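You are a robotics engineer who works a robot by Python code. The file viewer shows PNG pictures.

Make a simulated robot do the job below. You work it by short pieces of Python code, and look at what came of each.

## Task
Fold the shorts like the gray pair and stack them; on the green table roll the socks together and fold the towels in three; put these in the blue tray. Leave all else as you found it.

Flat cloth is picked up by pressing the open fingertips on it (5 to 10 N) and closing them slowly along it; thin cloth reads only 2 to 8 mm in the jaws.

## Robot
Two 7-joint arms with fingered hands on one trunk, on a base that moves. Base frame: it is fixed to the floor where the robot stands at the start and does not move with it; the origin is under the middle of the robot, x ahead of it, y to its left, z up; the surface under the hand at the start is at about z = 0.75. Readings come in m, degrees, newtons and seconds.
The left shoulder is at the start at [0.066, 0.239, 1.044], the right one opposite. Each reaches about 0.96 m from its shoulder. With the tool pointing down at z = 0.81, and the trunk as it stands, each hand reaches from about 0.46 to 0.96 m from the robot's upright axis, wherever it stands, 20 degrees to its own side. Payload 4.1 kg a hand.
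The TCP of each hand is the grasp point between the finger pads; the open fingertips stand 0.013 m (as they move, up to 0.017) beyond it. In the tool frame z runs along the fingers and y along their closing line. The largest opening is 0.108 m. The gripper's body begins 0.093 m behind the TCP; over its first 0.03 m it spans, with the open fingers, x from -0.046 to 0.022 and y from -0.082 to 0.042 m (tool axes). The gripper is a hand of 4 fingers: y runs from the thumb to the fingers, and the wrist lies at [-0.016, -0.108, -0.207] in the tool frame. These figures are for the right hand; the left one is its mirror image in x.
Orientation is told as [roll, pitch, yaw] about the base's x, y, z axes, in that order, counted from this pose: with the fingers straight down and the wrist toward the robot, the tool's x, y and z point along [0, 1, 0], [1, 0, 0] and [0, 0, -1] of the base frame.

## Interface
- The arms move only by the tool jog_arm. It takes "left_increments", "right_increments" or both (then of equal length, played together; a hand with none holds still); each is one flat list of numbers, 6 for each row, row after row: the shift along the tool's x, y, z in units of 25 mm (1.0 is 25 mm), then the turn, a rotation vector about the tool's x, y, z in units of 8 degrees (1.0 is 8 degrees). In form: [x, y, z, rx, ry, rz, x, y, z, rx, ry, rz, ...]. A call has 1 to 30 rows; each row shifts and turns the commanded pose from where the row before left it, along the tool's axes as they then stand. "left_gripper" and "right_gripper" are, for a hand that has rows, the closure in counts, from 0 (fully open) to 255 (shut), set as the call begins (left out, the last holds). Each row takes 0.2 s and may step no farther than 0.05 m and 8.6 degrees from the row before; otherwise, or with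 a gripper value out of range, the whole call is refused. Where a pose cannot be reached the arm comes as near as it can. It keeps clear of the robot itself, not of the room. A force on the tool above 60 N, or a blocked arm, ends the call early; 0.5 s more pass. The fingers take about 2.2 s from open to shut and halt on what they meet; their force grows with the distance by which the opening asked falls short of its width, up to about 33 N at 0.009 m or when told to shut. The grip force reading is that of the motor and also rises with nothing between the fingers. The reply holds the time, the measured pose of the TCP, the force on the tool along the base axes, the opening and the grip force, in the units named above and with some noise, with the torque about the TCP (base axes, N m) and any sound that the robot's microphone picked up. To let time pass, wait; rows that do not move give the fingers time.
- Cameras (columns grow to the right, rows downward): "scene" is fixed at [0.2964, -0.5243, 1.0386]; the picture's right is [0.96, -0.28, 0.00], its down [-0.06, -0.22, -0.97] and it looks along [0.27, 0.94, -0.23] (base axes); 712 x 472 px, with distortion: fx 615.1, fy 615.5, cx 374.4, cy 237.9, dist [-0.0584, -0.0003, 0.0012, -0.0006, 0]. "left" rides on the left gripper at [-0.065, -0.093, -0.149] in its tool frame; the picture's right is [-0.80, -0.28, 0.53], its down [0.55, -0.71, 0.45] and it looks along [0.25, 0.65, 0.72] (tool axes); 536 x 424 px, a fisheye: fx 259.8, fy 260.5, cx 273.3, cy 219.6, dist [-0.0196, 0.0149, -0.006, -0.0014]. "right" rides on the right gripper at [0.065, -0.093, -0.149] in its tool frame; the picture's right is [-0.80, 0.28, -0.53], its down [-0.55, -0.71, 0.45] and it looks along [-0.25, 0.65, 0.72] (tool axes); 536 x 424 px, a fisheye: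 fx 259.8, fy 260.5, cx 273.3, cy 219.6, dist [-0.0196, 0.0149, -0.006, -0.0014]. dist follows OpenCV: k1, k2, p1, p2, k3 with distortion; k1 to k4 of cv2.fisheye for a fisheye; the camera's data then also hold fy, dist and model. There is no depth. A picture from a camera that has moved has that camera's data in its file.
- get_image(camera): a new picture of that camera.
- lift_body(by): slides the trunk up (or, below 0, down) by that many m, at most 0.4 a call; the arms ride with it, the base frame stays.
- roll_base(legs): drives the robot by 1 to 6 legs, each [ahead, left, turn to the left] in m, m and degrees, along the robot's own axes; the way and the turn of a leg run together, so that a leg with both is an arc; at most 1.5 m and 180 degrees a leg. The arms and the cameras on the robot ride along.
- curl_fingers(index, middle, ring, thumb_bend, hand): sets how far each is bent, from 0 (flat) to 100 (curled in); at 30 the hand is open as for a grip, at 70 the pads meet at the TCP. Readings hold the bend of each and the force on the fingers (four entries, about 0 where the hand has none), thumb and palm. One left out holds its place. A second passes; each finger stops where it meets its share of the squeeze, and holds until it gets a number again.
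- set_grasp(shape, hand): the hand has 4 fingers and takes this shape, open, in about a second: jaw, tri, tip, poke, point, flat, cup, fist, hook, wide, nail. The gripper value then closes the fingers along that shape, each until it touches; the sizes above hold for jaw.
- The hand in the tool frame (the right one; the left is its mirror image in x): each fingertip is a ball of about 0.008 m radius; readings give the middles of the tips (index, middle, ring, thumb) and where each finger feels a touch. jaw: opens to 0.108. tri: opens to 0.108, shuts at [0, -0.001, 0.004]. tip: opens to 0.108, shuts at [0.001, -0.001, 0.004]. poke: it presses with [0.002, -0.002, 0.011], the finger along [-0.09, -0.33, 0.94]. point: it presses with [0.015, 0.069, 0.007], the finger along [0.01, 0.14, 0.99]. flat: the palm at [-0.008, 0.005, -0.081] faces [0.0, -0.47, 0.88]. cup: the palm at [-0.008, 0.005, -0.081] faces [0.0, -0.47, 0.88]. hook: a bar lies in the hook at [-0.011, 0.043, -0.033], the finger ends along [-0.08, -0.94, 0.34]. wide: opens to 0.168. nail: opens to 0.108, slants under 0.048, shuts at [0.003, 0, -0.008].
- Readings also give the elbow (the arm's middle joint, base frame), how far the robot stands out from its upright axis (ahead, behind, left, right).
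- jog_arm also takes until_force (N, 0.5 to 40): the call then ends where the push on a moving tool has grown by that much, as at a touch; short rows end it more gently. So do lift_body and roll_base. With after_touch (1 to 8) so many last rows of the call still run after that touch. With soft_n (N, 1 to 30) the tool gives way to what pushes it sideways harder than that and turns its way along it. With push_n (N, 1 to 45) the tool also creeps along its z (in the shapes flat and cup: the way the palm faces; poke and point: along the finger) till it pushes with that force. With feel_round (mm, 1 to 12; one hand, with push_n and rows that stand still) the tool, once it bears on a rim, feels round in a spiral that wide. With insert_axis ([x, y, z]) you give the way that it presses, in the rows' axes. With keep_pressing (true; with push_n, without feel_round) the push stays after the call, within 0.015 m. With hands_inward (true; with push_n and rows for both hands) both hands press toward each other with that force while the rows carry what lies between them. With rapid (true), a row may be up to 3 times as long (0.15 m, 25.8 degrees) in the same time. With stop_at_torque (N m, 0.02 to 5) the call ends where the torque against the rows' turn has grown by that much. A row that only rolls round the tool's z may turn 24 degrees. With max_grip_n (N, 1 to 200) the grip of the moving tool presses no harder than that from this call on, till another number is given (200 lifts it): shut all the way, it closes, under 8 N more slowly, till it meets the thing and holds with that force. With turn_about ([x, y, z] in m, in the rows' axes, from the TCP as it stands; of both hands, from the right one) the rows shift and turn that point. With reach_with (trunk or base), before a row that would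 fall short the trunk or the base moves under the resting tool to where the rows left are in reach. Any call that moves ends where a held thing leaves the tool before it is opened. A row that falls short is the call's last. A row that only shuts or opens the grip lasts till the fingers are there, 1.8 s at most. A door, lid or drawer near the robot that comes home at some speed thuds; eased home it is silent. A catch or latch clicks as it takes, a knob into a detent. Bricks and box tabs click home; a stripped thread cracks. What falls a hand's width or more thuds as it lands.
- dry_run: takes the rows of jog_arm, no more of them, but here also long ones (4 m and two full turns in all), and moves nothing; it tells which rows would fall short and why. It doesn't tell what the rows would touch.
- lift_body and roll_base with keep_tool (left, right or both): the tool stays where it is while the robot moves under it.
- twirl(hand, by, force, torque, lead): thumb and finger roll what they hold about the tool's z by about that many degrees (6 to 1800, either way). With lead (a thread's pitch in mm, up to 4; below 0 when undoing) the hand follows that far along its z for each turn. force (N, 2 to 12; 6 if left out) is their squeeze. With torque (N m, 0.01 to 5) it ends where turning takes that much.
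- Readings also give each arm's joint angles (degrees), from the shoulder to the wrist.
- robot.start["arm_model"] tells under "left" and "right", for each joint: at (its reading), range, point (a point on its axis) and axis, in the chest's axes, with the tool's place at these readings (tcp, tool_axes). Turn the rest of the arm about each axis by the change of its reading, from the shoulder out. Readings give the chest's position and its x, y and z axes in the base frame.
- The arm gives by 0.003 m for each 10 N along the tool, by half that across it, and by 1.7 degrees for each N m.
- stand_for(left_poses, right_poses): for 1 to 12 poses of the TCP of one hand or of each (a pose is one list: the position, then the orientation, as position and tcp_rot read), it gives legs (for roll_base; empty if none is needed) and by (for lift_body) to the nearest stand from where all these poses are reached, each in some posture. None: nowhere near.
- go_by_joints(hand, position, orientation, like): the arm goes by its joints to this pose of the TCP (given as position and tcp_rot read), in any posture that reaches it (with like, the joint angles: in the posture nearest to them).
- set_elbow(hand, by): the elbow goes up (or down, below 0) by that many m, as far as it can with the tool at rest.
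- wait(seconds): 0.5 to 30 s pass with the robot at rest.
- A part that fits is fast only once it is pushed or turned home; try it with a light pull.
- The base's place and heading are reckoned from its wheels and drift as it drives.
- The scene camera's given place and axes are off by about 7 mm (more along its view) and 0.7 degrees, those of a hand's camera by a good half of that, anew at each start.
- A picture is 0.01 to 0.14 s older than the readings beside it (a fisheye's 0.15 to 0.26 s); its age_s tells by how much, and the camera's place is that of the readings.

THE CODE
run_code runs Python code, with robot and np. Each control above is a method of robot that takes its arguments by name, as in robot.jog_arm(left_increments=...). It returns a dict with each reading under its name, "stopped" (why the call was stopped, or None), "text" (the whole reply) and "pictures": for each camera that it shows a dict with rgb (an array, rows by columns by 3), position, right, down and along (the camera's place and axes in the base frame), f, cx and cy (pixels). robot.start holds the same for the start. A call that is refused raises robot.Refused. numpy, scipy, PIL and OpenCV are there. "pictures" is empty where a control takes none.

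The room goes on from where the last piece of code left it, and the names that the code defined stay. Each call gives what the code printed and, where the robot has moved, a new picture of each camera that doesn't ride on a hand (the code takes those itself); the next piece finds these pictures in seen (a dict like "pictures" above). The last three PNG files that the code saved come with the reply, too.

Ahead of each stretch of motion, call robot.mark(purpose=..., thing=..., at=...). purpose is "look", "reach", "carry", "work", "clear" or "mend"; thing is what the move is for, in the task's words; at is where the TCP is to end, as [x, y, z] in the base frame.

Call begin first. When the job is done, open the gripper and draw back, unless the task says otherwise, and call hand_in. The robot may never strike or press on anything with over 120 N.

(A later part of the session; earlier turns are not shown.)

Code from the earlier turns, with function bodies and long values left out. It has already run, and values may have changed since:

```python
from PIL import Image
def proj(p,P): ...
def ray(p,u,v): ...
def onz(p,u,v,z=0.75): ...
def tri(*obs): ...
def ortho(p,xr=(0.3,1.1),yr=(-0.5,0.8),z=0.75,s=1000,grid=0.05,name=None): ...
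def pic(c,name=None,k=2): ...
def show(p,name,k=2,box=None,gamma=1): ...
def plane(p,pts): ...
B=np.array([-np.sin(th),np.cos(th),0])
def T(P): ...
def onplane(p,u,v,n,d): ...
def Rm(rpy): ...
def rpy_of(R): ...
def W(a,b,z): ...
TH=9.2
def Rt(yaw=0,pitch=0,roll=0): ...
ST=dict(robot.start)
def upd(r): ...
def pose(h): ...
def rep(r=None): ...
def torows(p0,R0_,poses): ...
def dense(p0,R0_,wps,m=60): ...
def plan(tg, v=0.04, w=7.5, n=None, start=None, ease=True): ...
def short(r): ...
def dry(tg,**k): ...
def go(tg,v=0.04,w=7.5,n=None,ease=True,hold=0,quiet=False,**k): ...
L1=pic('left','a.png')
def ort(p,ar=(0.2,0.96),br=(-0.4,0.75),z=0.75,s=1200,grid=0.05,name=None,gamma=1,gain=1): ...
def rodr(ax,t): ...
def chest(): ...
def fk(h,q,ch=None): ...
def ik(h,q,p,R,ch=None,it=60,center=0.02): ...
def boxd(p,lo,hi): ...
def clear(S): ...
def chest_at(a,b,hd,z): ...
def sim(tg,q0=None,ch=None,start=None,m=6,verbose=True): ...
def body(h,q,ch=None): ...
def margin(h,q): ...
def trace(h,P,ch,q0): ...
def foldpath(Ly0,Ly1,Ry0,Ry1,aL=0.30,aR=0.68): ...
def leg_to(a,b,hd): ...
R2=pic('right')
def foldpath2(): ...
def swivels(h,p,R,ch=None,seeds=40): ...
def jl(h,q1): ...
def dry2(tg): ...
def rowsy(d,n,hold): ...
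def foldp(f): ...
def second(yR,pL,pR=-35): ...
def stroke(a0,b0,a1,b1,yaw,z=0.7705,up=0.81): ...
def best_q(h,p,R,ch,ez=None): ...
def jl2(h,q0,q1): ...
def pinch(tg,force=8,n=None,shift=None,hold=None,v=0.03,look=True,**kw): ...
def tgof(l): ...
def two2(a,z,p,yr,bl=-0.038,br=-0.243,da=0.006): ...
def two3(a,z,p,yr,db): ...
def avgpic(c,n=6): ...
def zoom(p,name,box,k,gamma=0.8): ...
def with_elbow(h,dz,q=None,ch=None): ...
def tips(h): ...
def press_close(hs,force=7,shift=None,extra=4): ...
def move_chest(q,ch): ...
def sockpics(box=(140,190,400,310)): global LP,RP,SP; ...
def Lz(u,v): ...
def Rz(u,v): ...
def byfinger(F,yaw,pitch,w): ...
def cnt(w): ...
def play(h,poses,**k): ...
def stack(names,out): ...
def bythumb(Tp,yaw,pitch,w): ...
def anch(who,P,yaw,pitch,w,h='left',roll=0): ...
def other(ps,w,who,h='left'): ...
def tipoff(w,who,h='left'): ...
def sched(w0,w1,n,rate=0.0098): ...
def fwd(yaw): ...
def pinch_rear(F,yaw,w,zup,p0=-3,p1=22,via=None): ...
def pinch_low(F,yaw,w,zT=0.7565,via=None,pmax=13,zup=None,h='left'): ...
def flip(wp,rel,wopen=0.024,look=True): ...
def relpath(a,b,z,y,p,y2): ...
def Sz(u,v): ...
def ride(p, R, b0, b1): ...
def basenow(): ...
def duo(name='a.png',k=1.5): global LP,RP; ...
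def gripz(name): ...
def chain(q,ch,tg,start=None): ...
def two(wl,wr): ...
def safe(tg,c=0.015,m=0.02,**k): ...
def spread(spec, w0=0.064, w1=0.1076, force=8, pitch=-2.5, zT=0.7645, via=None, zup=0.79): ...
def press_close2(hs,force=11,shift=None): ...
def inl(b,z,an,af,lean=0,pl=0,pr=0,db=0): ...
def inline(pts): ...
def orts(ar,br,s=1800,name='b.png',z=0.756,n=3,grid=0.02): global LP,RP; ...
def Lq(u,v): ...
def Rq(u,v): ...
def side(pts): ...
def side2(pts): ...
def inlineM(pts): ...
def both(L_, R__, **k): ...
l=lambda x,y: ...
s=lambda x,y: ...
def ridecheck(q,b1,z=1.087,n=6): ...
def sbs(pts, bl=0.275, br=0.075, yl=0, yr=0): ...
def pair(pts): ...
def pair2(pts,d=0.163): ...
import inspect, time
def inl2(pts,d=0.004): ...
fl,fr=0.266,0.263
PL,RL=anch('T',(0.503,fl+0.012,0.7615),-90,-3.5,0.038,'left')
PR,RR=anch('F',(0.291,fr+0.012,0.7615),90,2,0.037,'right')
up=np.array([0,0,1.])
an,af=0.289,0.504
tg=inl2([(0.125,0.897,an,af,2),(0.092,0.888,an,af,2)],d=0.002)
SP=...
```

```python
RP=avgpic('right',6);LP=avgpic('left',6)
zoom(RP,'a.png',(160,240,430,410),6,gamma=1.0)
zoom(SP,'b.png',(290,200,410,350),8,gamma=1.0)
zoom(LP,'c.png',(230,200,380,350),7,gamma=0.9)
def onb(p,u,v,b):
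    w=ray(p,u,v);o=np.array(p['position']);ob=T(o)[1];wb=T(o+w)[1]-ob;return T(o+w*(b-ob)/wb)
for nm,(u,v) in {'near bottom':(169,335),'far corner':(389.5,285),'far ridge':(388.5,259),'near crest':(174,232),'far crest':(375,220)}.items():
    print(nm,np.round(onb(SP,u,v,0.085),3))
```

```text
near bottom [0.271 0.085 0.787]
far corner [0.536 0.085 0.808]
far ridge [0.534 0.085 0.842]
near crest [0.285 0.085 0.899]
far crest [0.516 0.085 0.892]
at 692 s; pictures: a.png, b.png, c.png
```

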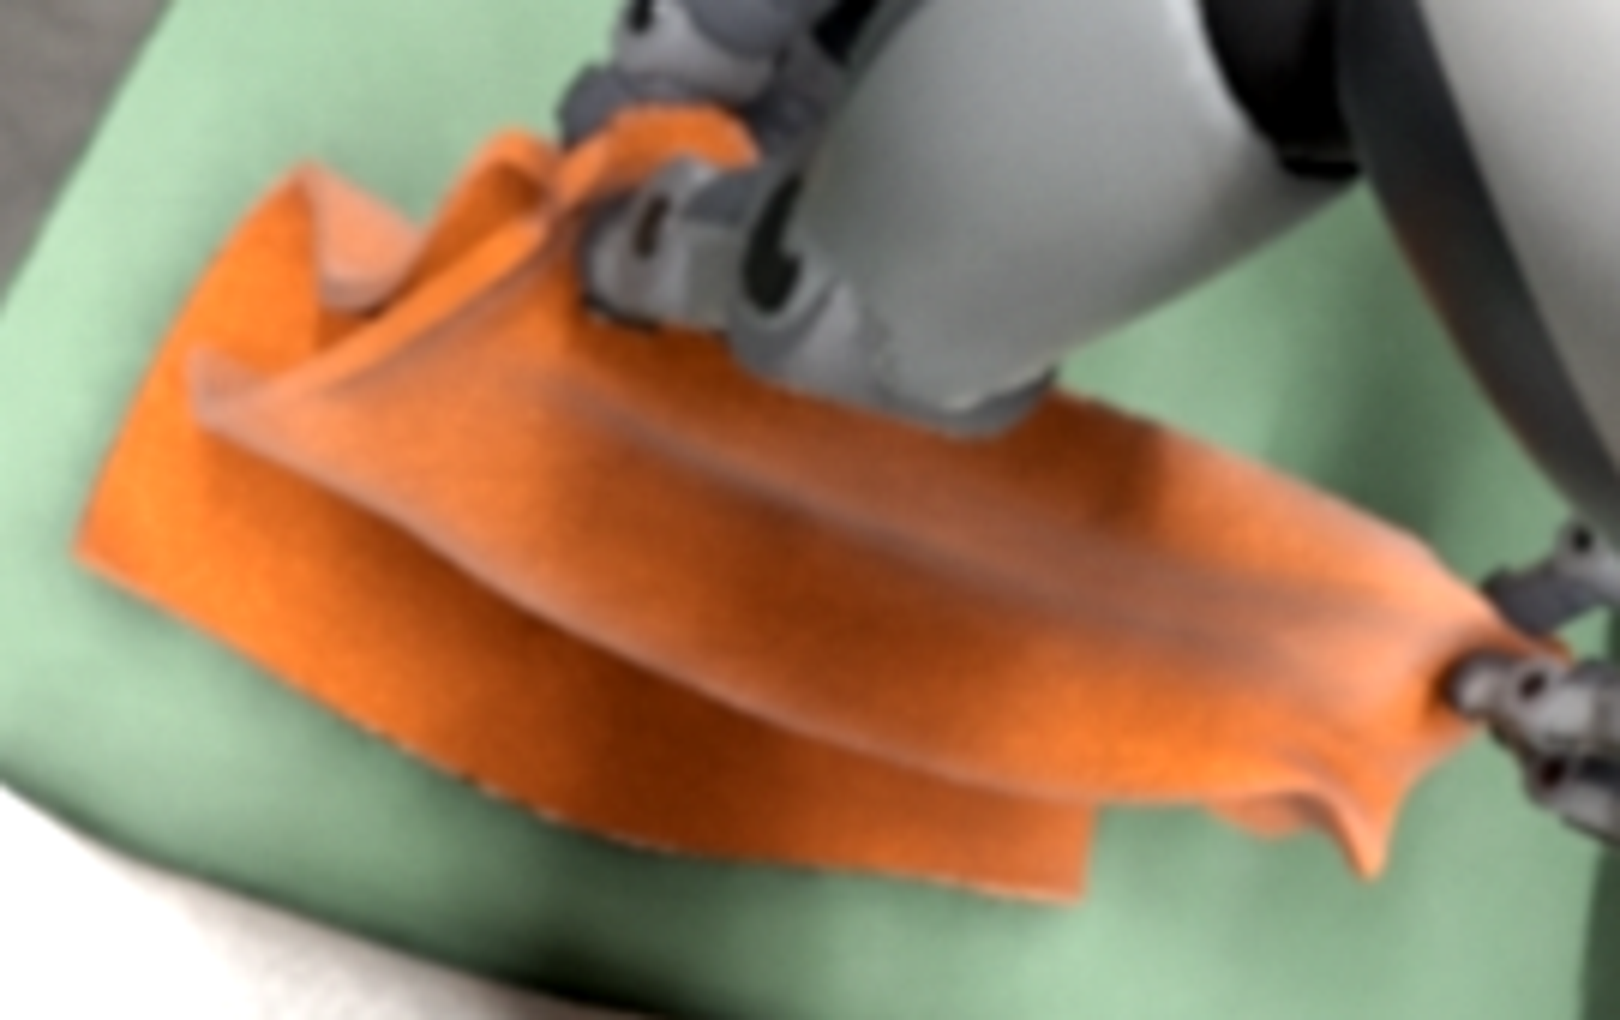

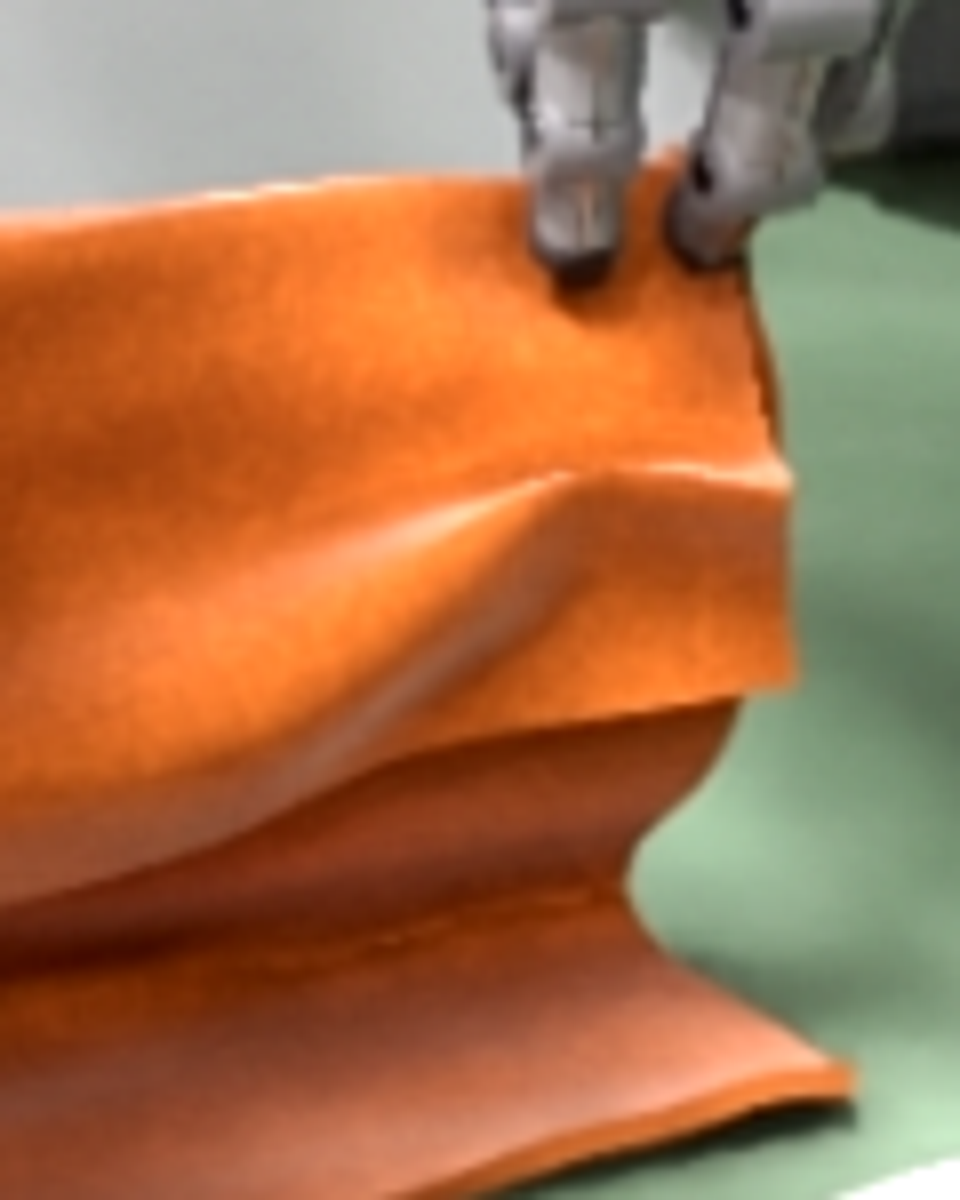

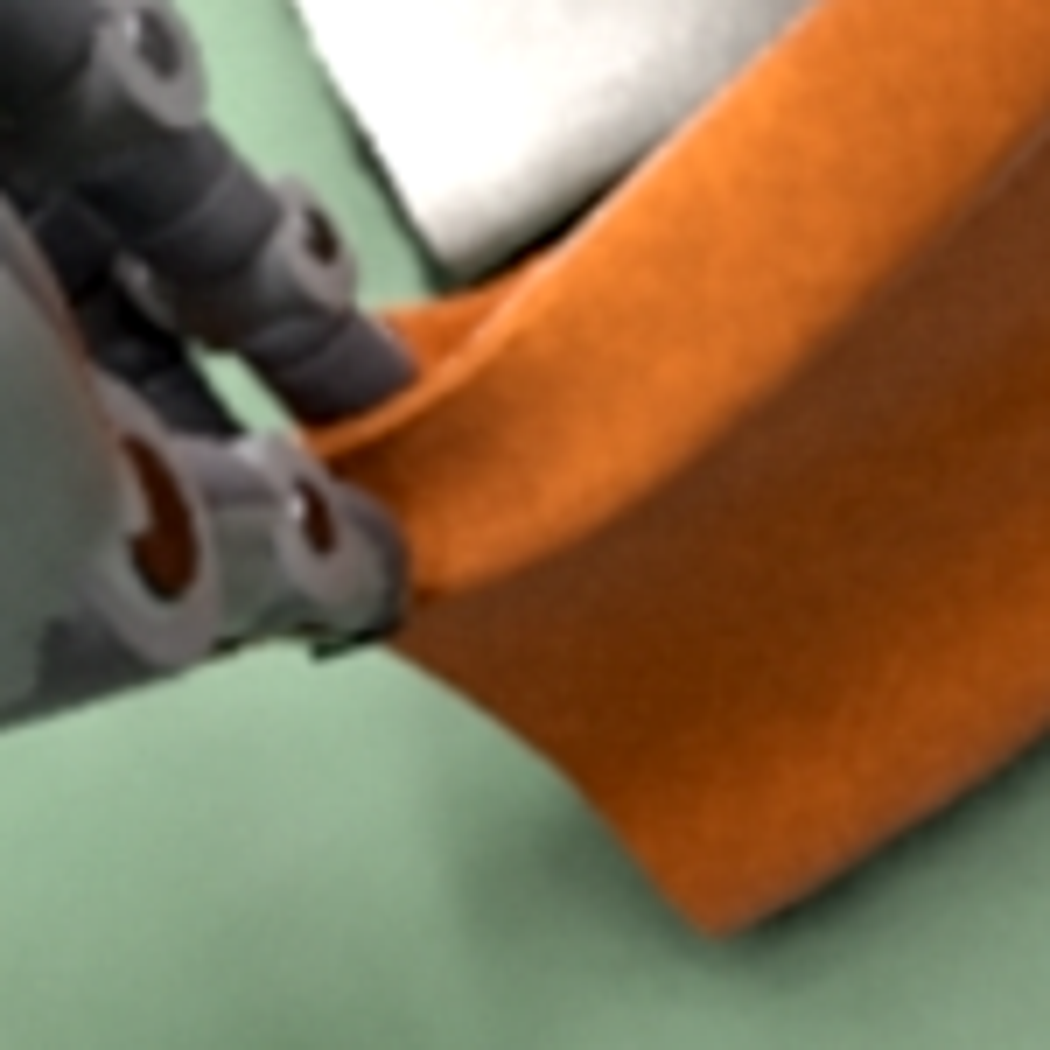

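```python
robot.mark(purpose='mend',thing='orange towel',at=W(0.396,0.10,0.893).tolist())
seq=[(0.122,0.897),(0.080,0.890),(0.122,0.899),(0.080,0.890),(0.102,0.893),(0.102,0.893)]
def rows_for(h,a,yaw,rl,d):
    return torows(*pose(h),[(W(a,b+d,z),Rt(yaw,0,rl)) for b,z in seq])
r=robot.jog_arm(left_increments=rows_for('left',0.503,-90,2,0.002),right_increments=rows_for('right',0.290,90,-2,-0.002),rapid=True);upd(r);rep()
time.sleep(0.5)
duo('a.png');SP=avgpic('scene',4); zoom(SP,'b.png',(120,160,440,400),4)
```

```text
t 693.8 stopped None
  left T [0.5033 0.103  0.8929] rpy [  1.9  -0.1 -90.1] F [-3.6, -1.1, 0.1] w 0.0 ff 32.8 elb [0.24 0.42 1.04] q [66.3, 48.1, -46.8, 91.1, 99.9, -74.6, -37.1]
  right T [0.2899 0.0984 0.8924] rpy [-2.   0.1 90. ] F [2.8, -1.2, 1.0] w 0.0 ff 33.1 elb [ 0.26 -0.34  1.18] q [96.6, 37.9, -88.6, 122.7, 80.4, -37.5, 17.4]
  base [-0.1824, -0.0402, 6.9] chest [-0.1799, -0.0318, 1.0871]
at 696 s; pictures: scene, a.png, b.png
```

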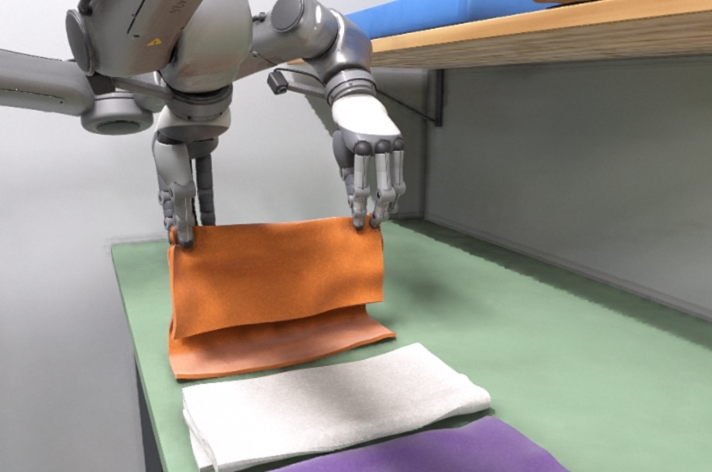

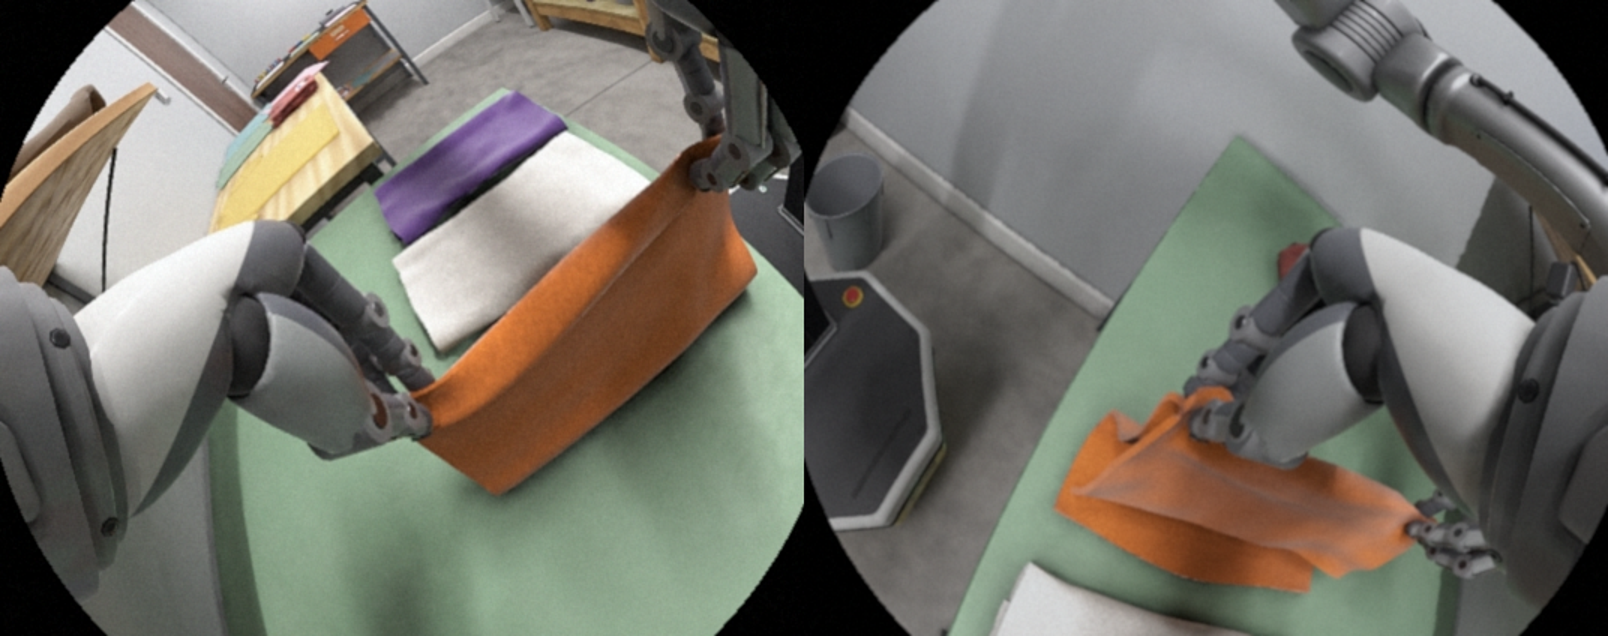

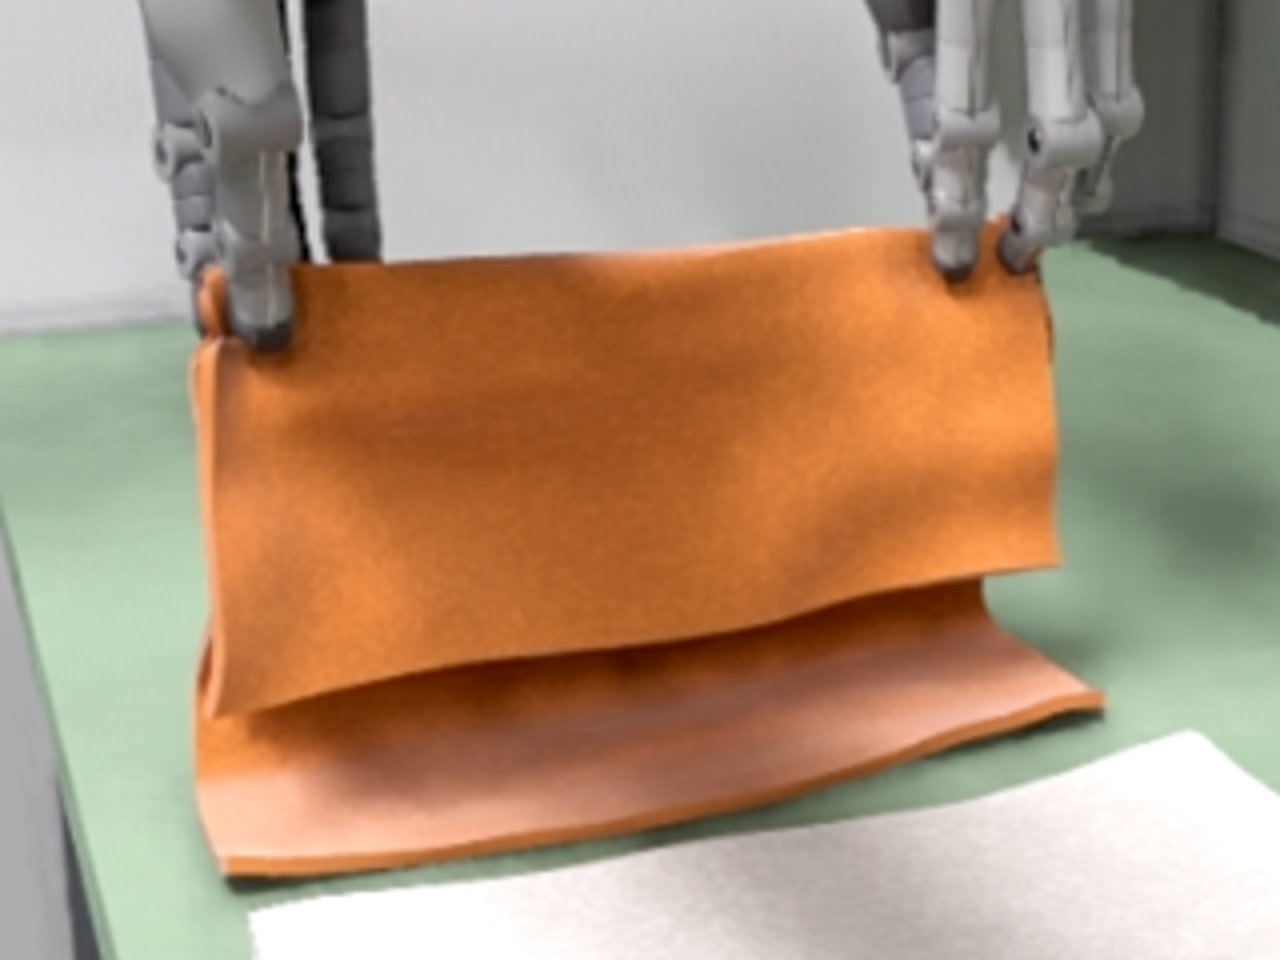

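```python
for nm,s_,r_ in [('hem near',(173,339),(1075,494)),('hem far',(384.5,301),(1340,577)),('B near',(176.5,376),(1057,509)),('B far',(395.5,334.5),(1309,591))]:
    X,e=tri((SP,)+s_,(RP,(r_[0]-804)/1.5,r_[1]/1.5));print(nm,np.round(T(X),3),e, np.round(T(onz(RP,(r_[0]-804)/1.5,r_[1]/1.5,0.756)),3))
print(np.round(T(onz(LP,499/1.5,493/1.5,0.763)),3),np.round(T(onz(LP,757/1.5,275/1.5,0.763)),3))
orts((0.22,0.60),(-0.10,0.25),s=1900)
```

```text
hem near [0.27  0.05  0.796] [array([-1.7,  0.5]), array([1.6, 0.8])] [0.276 0.057 0.756]
hem far [0.523 0.07  0.795] [array([ 0.4, -0.6]), array([-0.6, -0.1])] [0.572 0.081 0.756]
B near [0.27  0.04  0.759] [array([-1.1,  0.4]), array([1. , 0.5])] [0.269 0.04  0.756]
B far [0.53  0.056 0.754] [array([-0.3,  0.3]), array([0.3, 0. ])] [0.527 0.056 0.756]
[0.522 0.128 0.763] [0.261 0.108 0.763]
at 697 s; pictures: b.png
```

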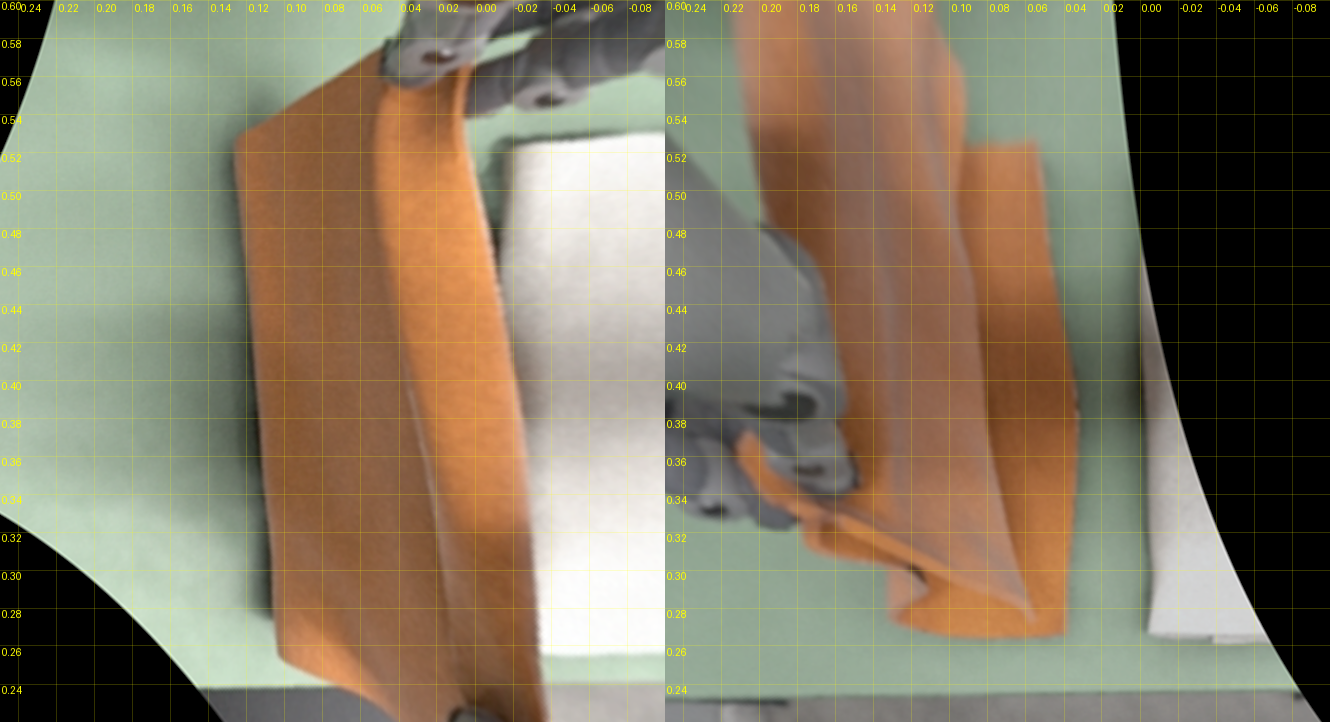

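```python
def inl3(pts,d=0.006,an=0.290,af=0.503):
    return {'left':[(W(af,b+d,z),Rt(-90,pl,ln)) for b,z,pl,pr,ln in pts],'right':[(W(an,b-d,z),Rt(90,pr,-ln)) for b,z,pl,pr,ln in pts]}
A=[(0.16,0.888,8,-6,4),(0.205,0.870,15,-12,5),(0.185,0.863,22,-17,5),(0.150,0.855,26,-20,5)]
Bq=[(0.118,0.836,28,-20,4),(0.097,0.810,28,-20,3),(0.087,0.784,28,-20,2)]
if safe(inl3(A+Bq),verbose=2):
    robot.mark(purpose='work',thing='orange towel',at=W(0.396,0.087,0.784).tolist())
    go(inl3(A),v=0.018)
    duo('a.png');SP=avgpic('scene',4); zoom(SP,'b.png',(120,160,440,400),4)
```

```text
Traceback (most recent call last):
  File "code255", line 5, in <module>
    if safe(inl3(A+Bq),verbose=2):
            ~~~~^^^^^^
  File "code255", line 2, in inl3
    return {'left':[(W(af,b+d,z),Rt(-90,pl,ln)) for b,z,pl,pr,ln in pts],'right':[(W(an,b-d,z),Rt(90,pr,-ln)) for b,z,pl,pr,ln in pts]}
                     ~^^^^^^^^^^
  File "code6", line 5, in W
    def W(a,b,z): return a*A+b*B+z*Zv
                         ~^~
TypeError: can't multiply sequence by non-int of type 'float'
at 697 s; pictures: none, as the robot has not moved
```

```python
PA=A
A=np.array([B[1],-B[0],0.]);print(A,B,TH,np.round(T(pose('left')[0]),4))
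if safe(inl3(PA+Bq),verbose=2):
    robot.mark(purpose='work',thing='orange towel',at=W(0.396,0.087,0.784).tolist())
    go(inl3(PA),v=0.018)
    duo('a.png');SP=avgpic('scene',4); zoom(SP,'b.png',(120,160,440,400),4)
```

```text
[0.98713627 0.15988119 0.        ] [-0.15988119  0.98713627  0.        ] 9.2 [0.5033 0.103  0.8929]
0 {'left': ([66, 48, -47, 91, 100, -74, -37], [0.24, 0.42, 1.04]), 'right': ([96, 38, -88, 123, 80, -38, 17], [0.26, -0.34, 1.18])}
1 {'left': ([67, 54, -50, 92, 99, -77, -40], [0.23, 0.44, 1.06]), 'right': ([90, 31, -85, 119, 69, -38, 22], [0.27, -0.32, 1.13])}
2 {'left': ([68, 57, -55, 93, 96, -78, -42], [0.22, 0.46, 1.07]), 'right': ([83, 25, -82, 115, 58, -37, 25], [0.28, -0.29, 1.07])}
3 {'left': ([72, 54, -62, 94, 92, -79, -37], [0.24, 0.43, 1.08]), 'right': ([77, 29, -80, 118, 54, -35, 24], [0.26, -0.33, 1.04])}
4 {'left': ([76, 49, -68, 93, 90, -79, -32], [0.26, 0.4, 1.09]), 'right': ([72, 34, -79, 121, 52, -32, 20], [0.25, -0.37, 1.02])}
5 {'left': ([78, 45, -72, 90, 89, -77, -29], [0.27, 0.37, 1.09]), 'right': ([70, 38, -80, 123, 55, -29, 16], [0.23, -0.4, 1.01])}
6 {'left': ([78, 41, -75, 88, 89, -75, -28], [0.28, 0.35, 1.08]), 'right': ([67, 40, -82, 123, 57, -27, 11], [0.22, -0.42, 1.0])}
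7 {'left': ([77, 39, -77, 85, 88, -74, -28], [0.28, 0.34, 1.07]), 'right': ([65, 41, -83, 121, 59, -25, 7], [0.22, -0.42, 0.99])}
err {'left': np.float64(0.0), 'right': np.float64(0.0)} clear {'left': (np.float64(0.033), 'wrist-shelf', 0.0), 'right': (np.float64(0.087), 'palm-table', 7.0)} mutual (np.float64(0.101), 'cam/palm', 5.0)
t 699.4 stopped None
  left T [0.503  0.1572 0.8555] rpy [  5.2  25.7 -89.5] F [-3.1, -1.5, -1.7] w 0.0 ff 33.1 elb [0.25 0.4  1.06] q [70.4, 47.1, -58.0, 93.9, 84.4, -85.5, -31.4]
  right T [0.2899 0.1446 0.8549] rpy [ -5.3 -20.   90.1] F [3.9, -0.1, -0.2] w 0.0 ff 33.1 elb [ 0.25 -0.37  1.04] q [75.2, 35.3, -83.9, 121.8, 47.9, -28.0, 26.3]
  base [-0.1824, -0.0402, 6.9] chest [-0.18, -0.0316, 1.0871]
at 700 s; pictures: scene, a.png, b.png
```

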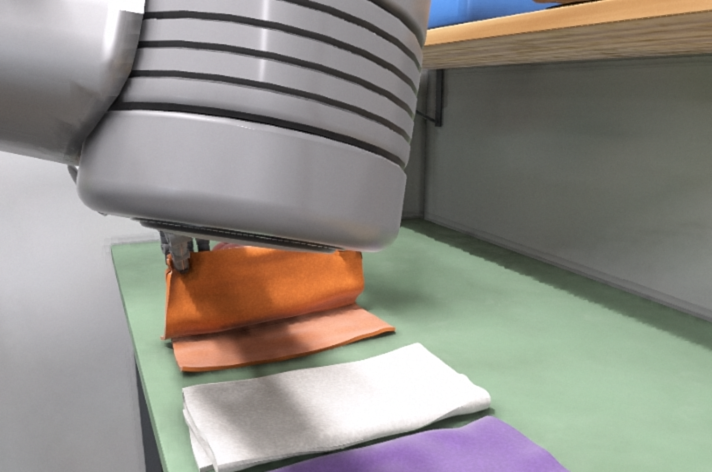

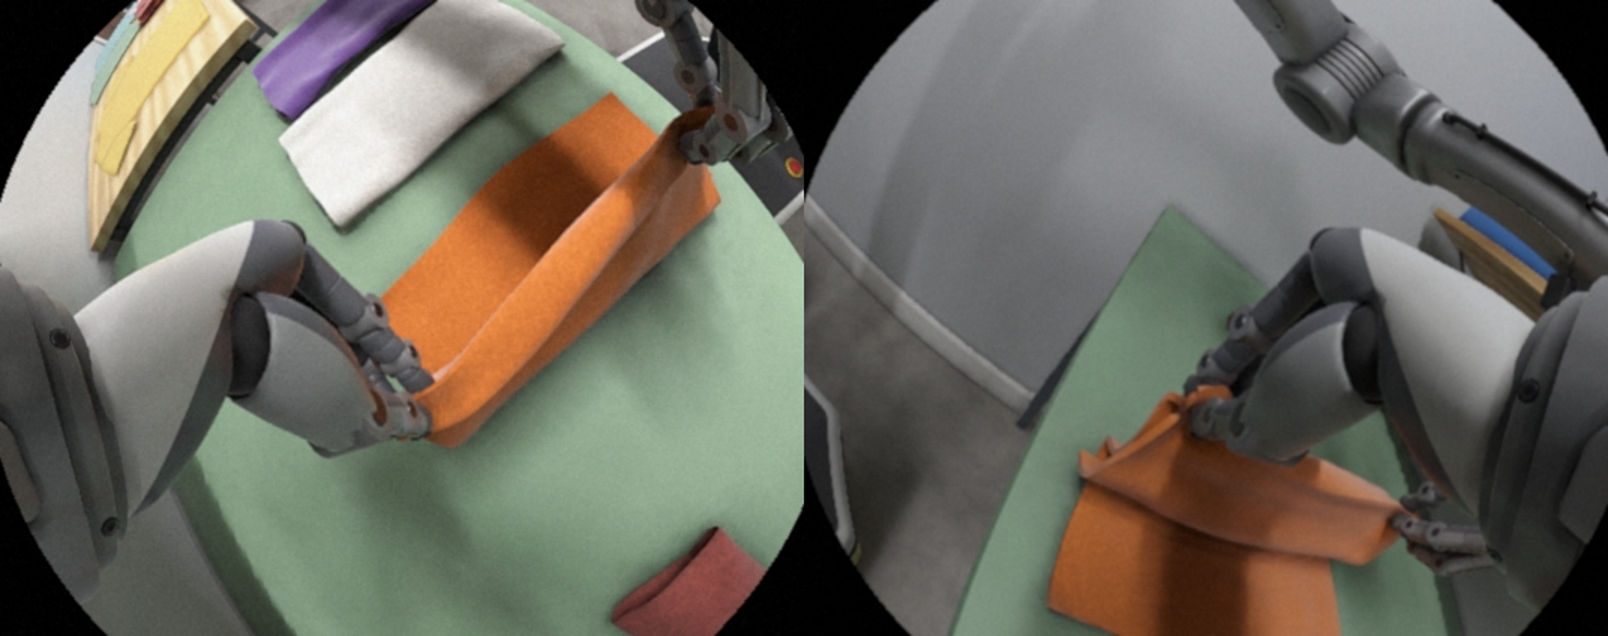

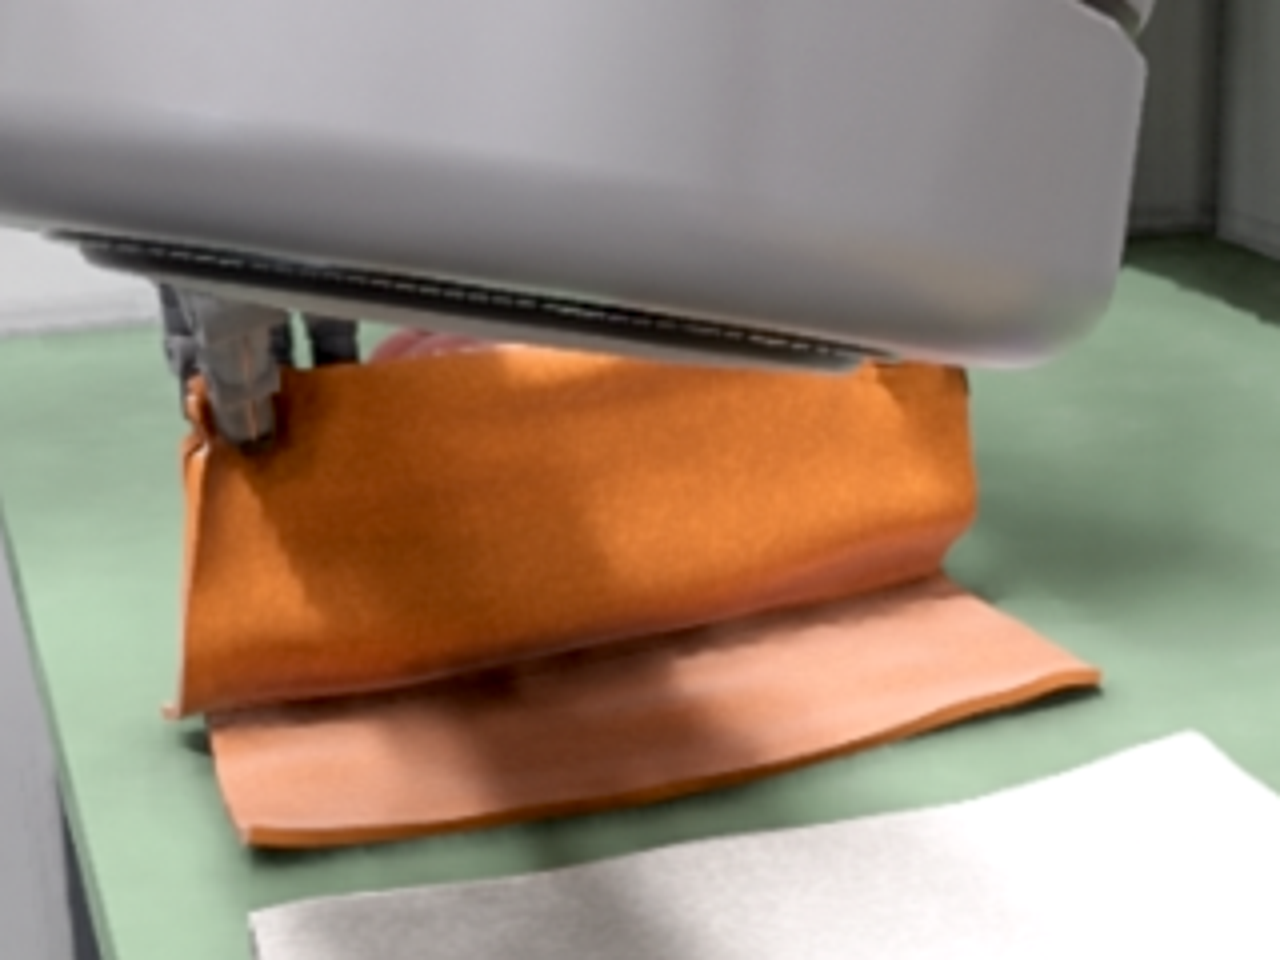

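```python
orts((0.22,0.60),(-0.06,0.29),s=1900,z=0.758)
X,e=tri((SP,181.5,368),(RP,(1048-804)/1.5,606/1.5),(LP,613/1.5,92/1.5));print('B near',np.round(T(X),3),e)
print(np.round(T(onz(SP,395,328,0.757)),3),np.round(T(onz(SP,181.5,368,0.757)),3))
```

```text
B near [0.276 0.05  0.764] [array([-1.8, -0.5]), array([2.1, 4.9]), array([2.2, 1.4])]
[0.536 0.069 0.757] [0.279 0.063 0.757]
at 700 s; pictures: b.png
```

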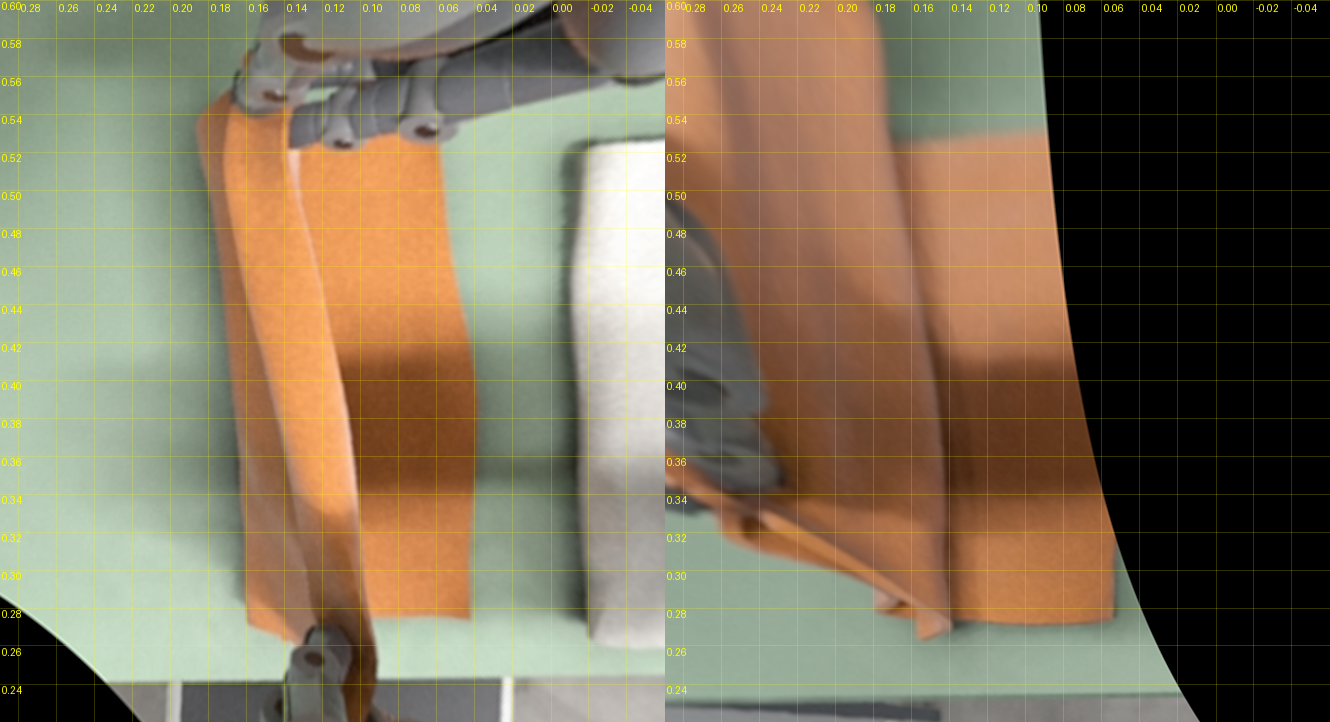

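```python
tg=inl3([(0.120,0.843,28,-20,4),(0.098,0.821,28,-20,3),(0.087,0.799,28,-20,1),(0.084,0.784,28,-20,0)],d=0.007,an=0.292,af=0.504)
if safe(tg):
    go(tg,v=0.014,quiet=True)
    robot.mark(purpose='clear',thing='orange towel',at=W(0.398,0.058,0.83).tolist())
    bs=[(0.082,0.783),(0.076,0.781),(0.069,0.781),(0.062,0.782),(0.056,0.787),(0.054,0.805),(0.058,0.83)]
    both([(0.504,b+0.007,z,-90,28) for b,z in bs],[(0.292,b-0.007,z,90,-20) for b,z in bs],left_gripper=cnt(0.022),right_gripper=cnt(0.022)); rep()
    duo('a.png'); orts((0.22,0.60),(-0.06,0.29),s=1900,z=0.762)
```

```text
err {'left': np.float64(0.0), 'right': np.float64(0.0)} clear {'left': (np.float64(0.038), 'wrist-shelf', 1.0), 'right': (np.float64(0.086), 'palm-table', 4.0)} mutual (np.float64(0.1), 'cam/palm', 1.0)
t 704.5 stopped None
  left T [0.5039 0.0679 0.8291] rpy [ -0.3  28.  -90.1] F [1.2, -2.2, -1.8] w 0.0211 ff 0.0 elb [0.28 0.32 1.04] q [74.3, 33.9, -61.8, 82.7, 83.8, -87.5, -26.6]
  right T [0.2911 0.0529 0.8284] rpy [  0.2 -19.9  89.8] F [-1.4, -3.9, 0.1] w 0.0203 ff 0.0 elb [ 0.23 -0.43  1.11] q [82.0, 48.1, -97.3, 125.1, 61.4, -11.1, 16.2]
  base [-0.1824, -0.0403, 6.9] chest [-0.1797, -0.0324, 1.0877]
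at 704 s; pictures: scene, a.png, b.png
```

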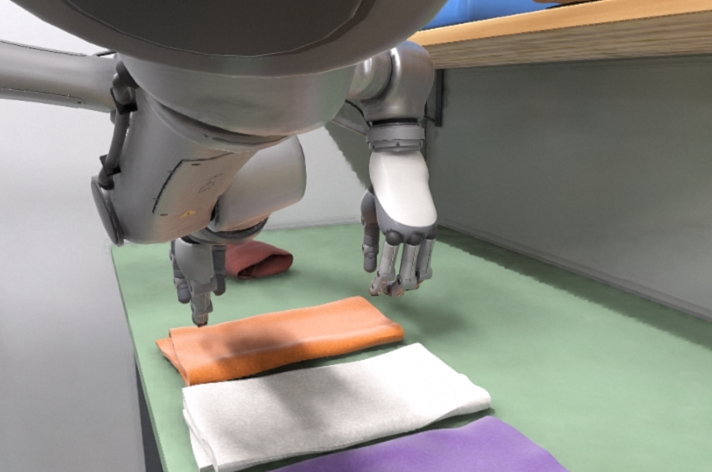

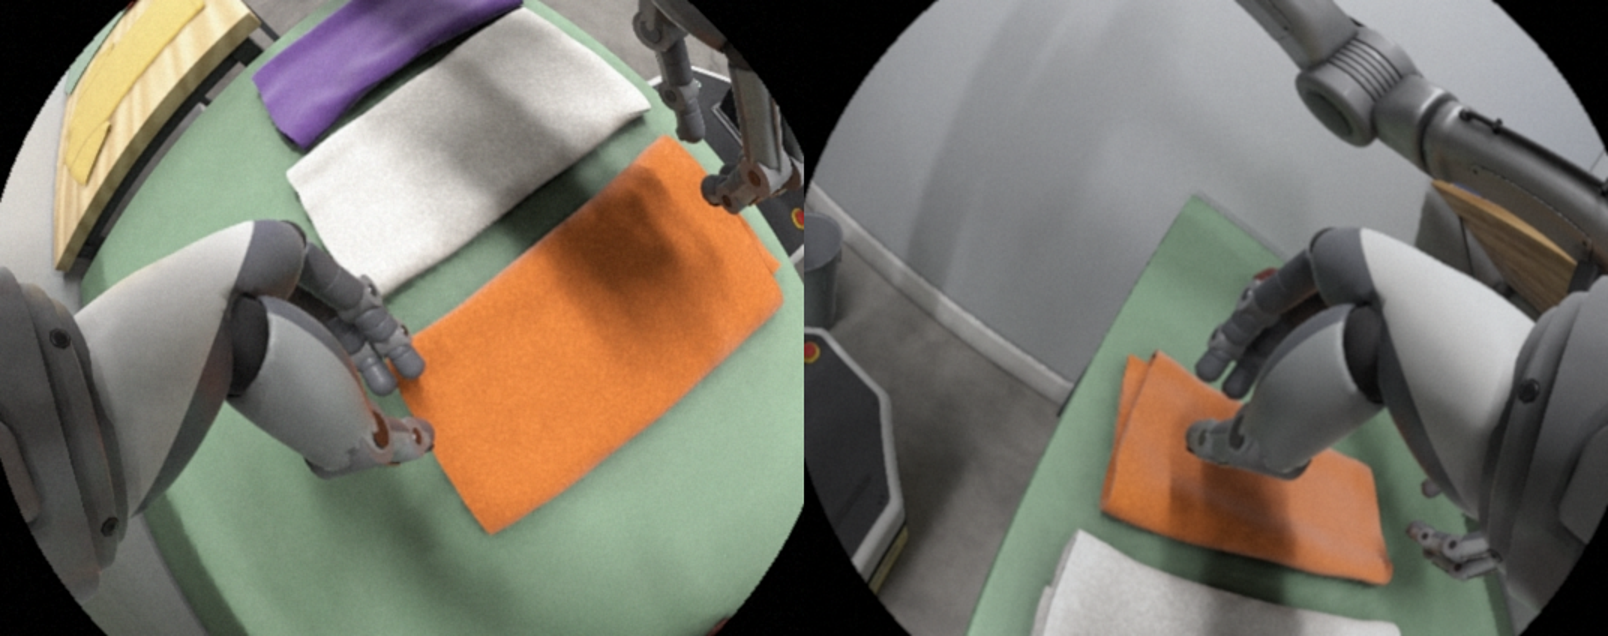

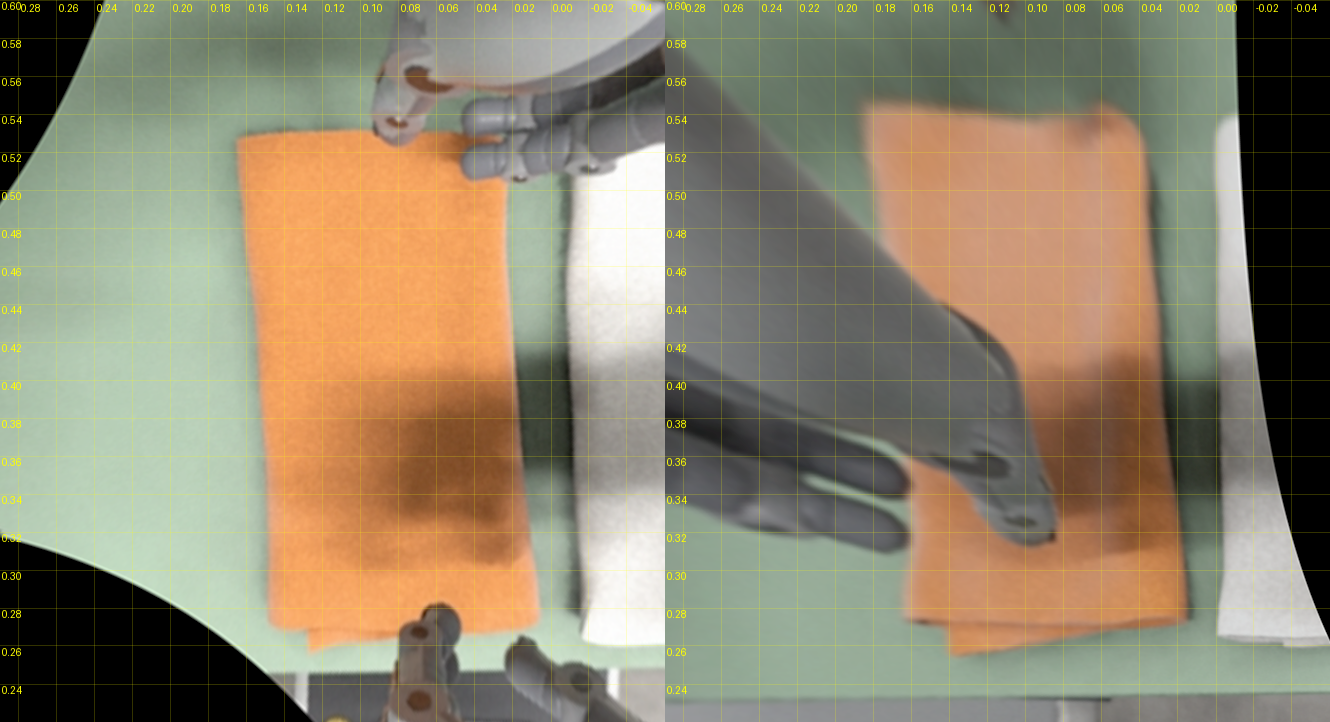

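```python
for k,v in list(globals().items()):
    if isinstance(v,dict) and 'rgb' in v and 'position' in v:
        print(k,np.round(T(np.array(v['position'])),2),np.round(T(np.array(v['along'])),2))
    elif isinstance(v,(list,dict)) and len(v) and k not in('seen',):
        it=v.values() if isinstance(v,dict) else v
        try:
            n=[x for x in it if isinstance(x,dict) and 'rgb' in x]
            if n: print(k,'contains',[np.round(T(np.array(x['position'])),2).tolist() for x in n])
        except Exception as e: pass
print(ST.keys())
```

```text
S0 [ 0.21 -0.56  1.04] [ 0.42  0.88 -0.23]
L0 [0.4  0.36 1.03] [ 0.68  0.14 -0.72]
R0 [0.48 0.06 1.08] [ 0.6  -0.35 -0.72]
L1 [0.35 0.27 1.43] [ 0.71  0.38 -0.59]
R1 [ 0.37 -0.17  1.43] [ 0.54 -0.6  -0.6 ]
S1 [ 0.21 -0.56  1.04] [ 0.42  0.88 -0.23]
L [0.51 0.38 0.95] [ 0.75  0.34 -0.57]
L2 [0.04 0.35 1.43] [ 0.38  0.71 -0.59]
R2 [ 0.3  -0.01  1.43] [ 0.78 -0.19 -0.6 ]
L3 [0.22 0.35 0.95] [ 0.3  -0.62 -0.72]
R3 [0.48 0.07 0.97] [ 0.49  0.49 -0.72]
S [ 0.21 -0.57  1.04] [ 0.42  0.88 -0.23]
R4 [0.59 0.08 0.93] [ 0.5   0.48 -0.72]
LP [0.44 0.08 1.  ] [ 0.25 -0.24 -0.94]
RP [ 0.23 -0.08  0.94] [ 0.25  0.86 -0.45]
SP [ 0.21 -0.57  1.04] [ 0.42  0.88 -0.23]
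R_ [ 0.44 -0.11  1.  ] [ 0.52  0.46 -0.72]
dict_keys(['stopped', 'text', 't', 'left_position', 'left_tcp_rot', 'left_wrist_force', 'left_moment', 'left_gripper_width', 'left_finger_force', 'left_shape', 'left_bend', 'left_finger forces', 'left_fingertips', 'left_joint angles', 'left_elbow', 'right_position', 'right_tcp_rot', 'right_wrist_force', 'right_moment', 'right_gripper_width', 'right_finger_force', 'right_shape', 'right_bend', 'right_finger forces', 'right_fingertips', 'right_joint angles', 'right_elbow', 'trunk travel left (down, up)', 'robot x, y, heading', 'stands out', 'chest position', 'chest axes', 'pictures', 'arm_model', "left joints allow a turn about the tool's z of", "right joints allow a turn about the tool's z of", 'left_mean force', 'right_mean force', 'cut short', 'right hand out of reach, approached as far as the arm can', 'left_touch', 'stopped in row 4 (right hand)', 'right_still pressing with'])
at 704 s; pictures: none, as the robot has not moved
```

```python
Image.fromarray(np.hstack([L1['rgb'],R2['rgb']])).resize((1072*3//2,424*3//2),Image.BICUBIC).save('a.png')
I1=ort(L1,(0.5,1.0),(-0.05,0.78),z=1.175,s=1500,grid=0.05);I2=ort(R2,(0.5,1.0),(-0.05,0.78),z=1.175,s=1500,grid=0.05)
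Image.fromarray(np.vstack([np.array(I1),np.array(I2)])).save('b.png')
print(ST['stands out'],ST['trunk travel left (down, up)'],ST['chest position'])
```

```text
[0.75, 0.29, 0.42, 0.49] [-0.594, 0.346] [-0.1797, -0.0324, 1.0877]
at 704 s; pictures: a.png, b.png
```

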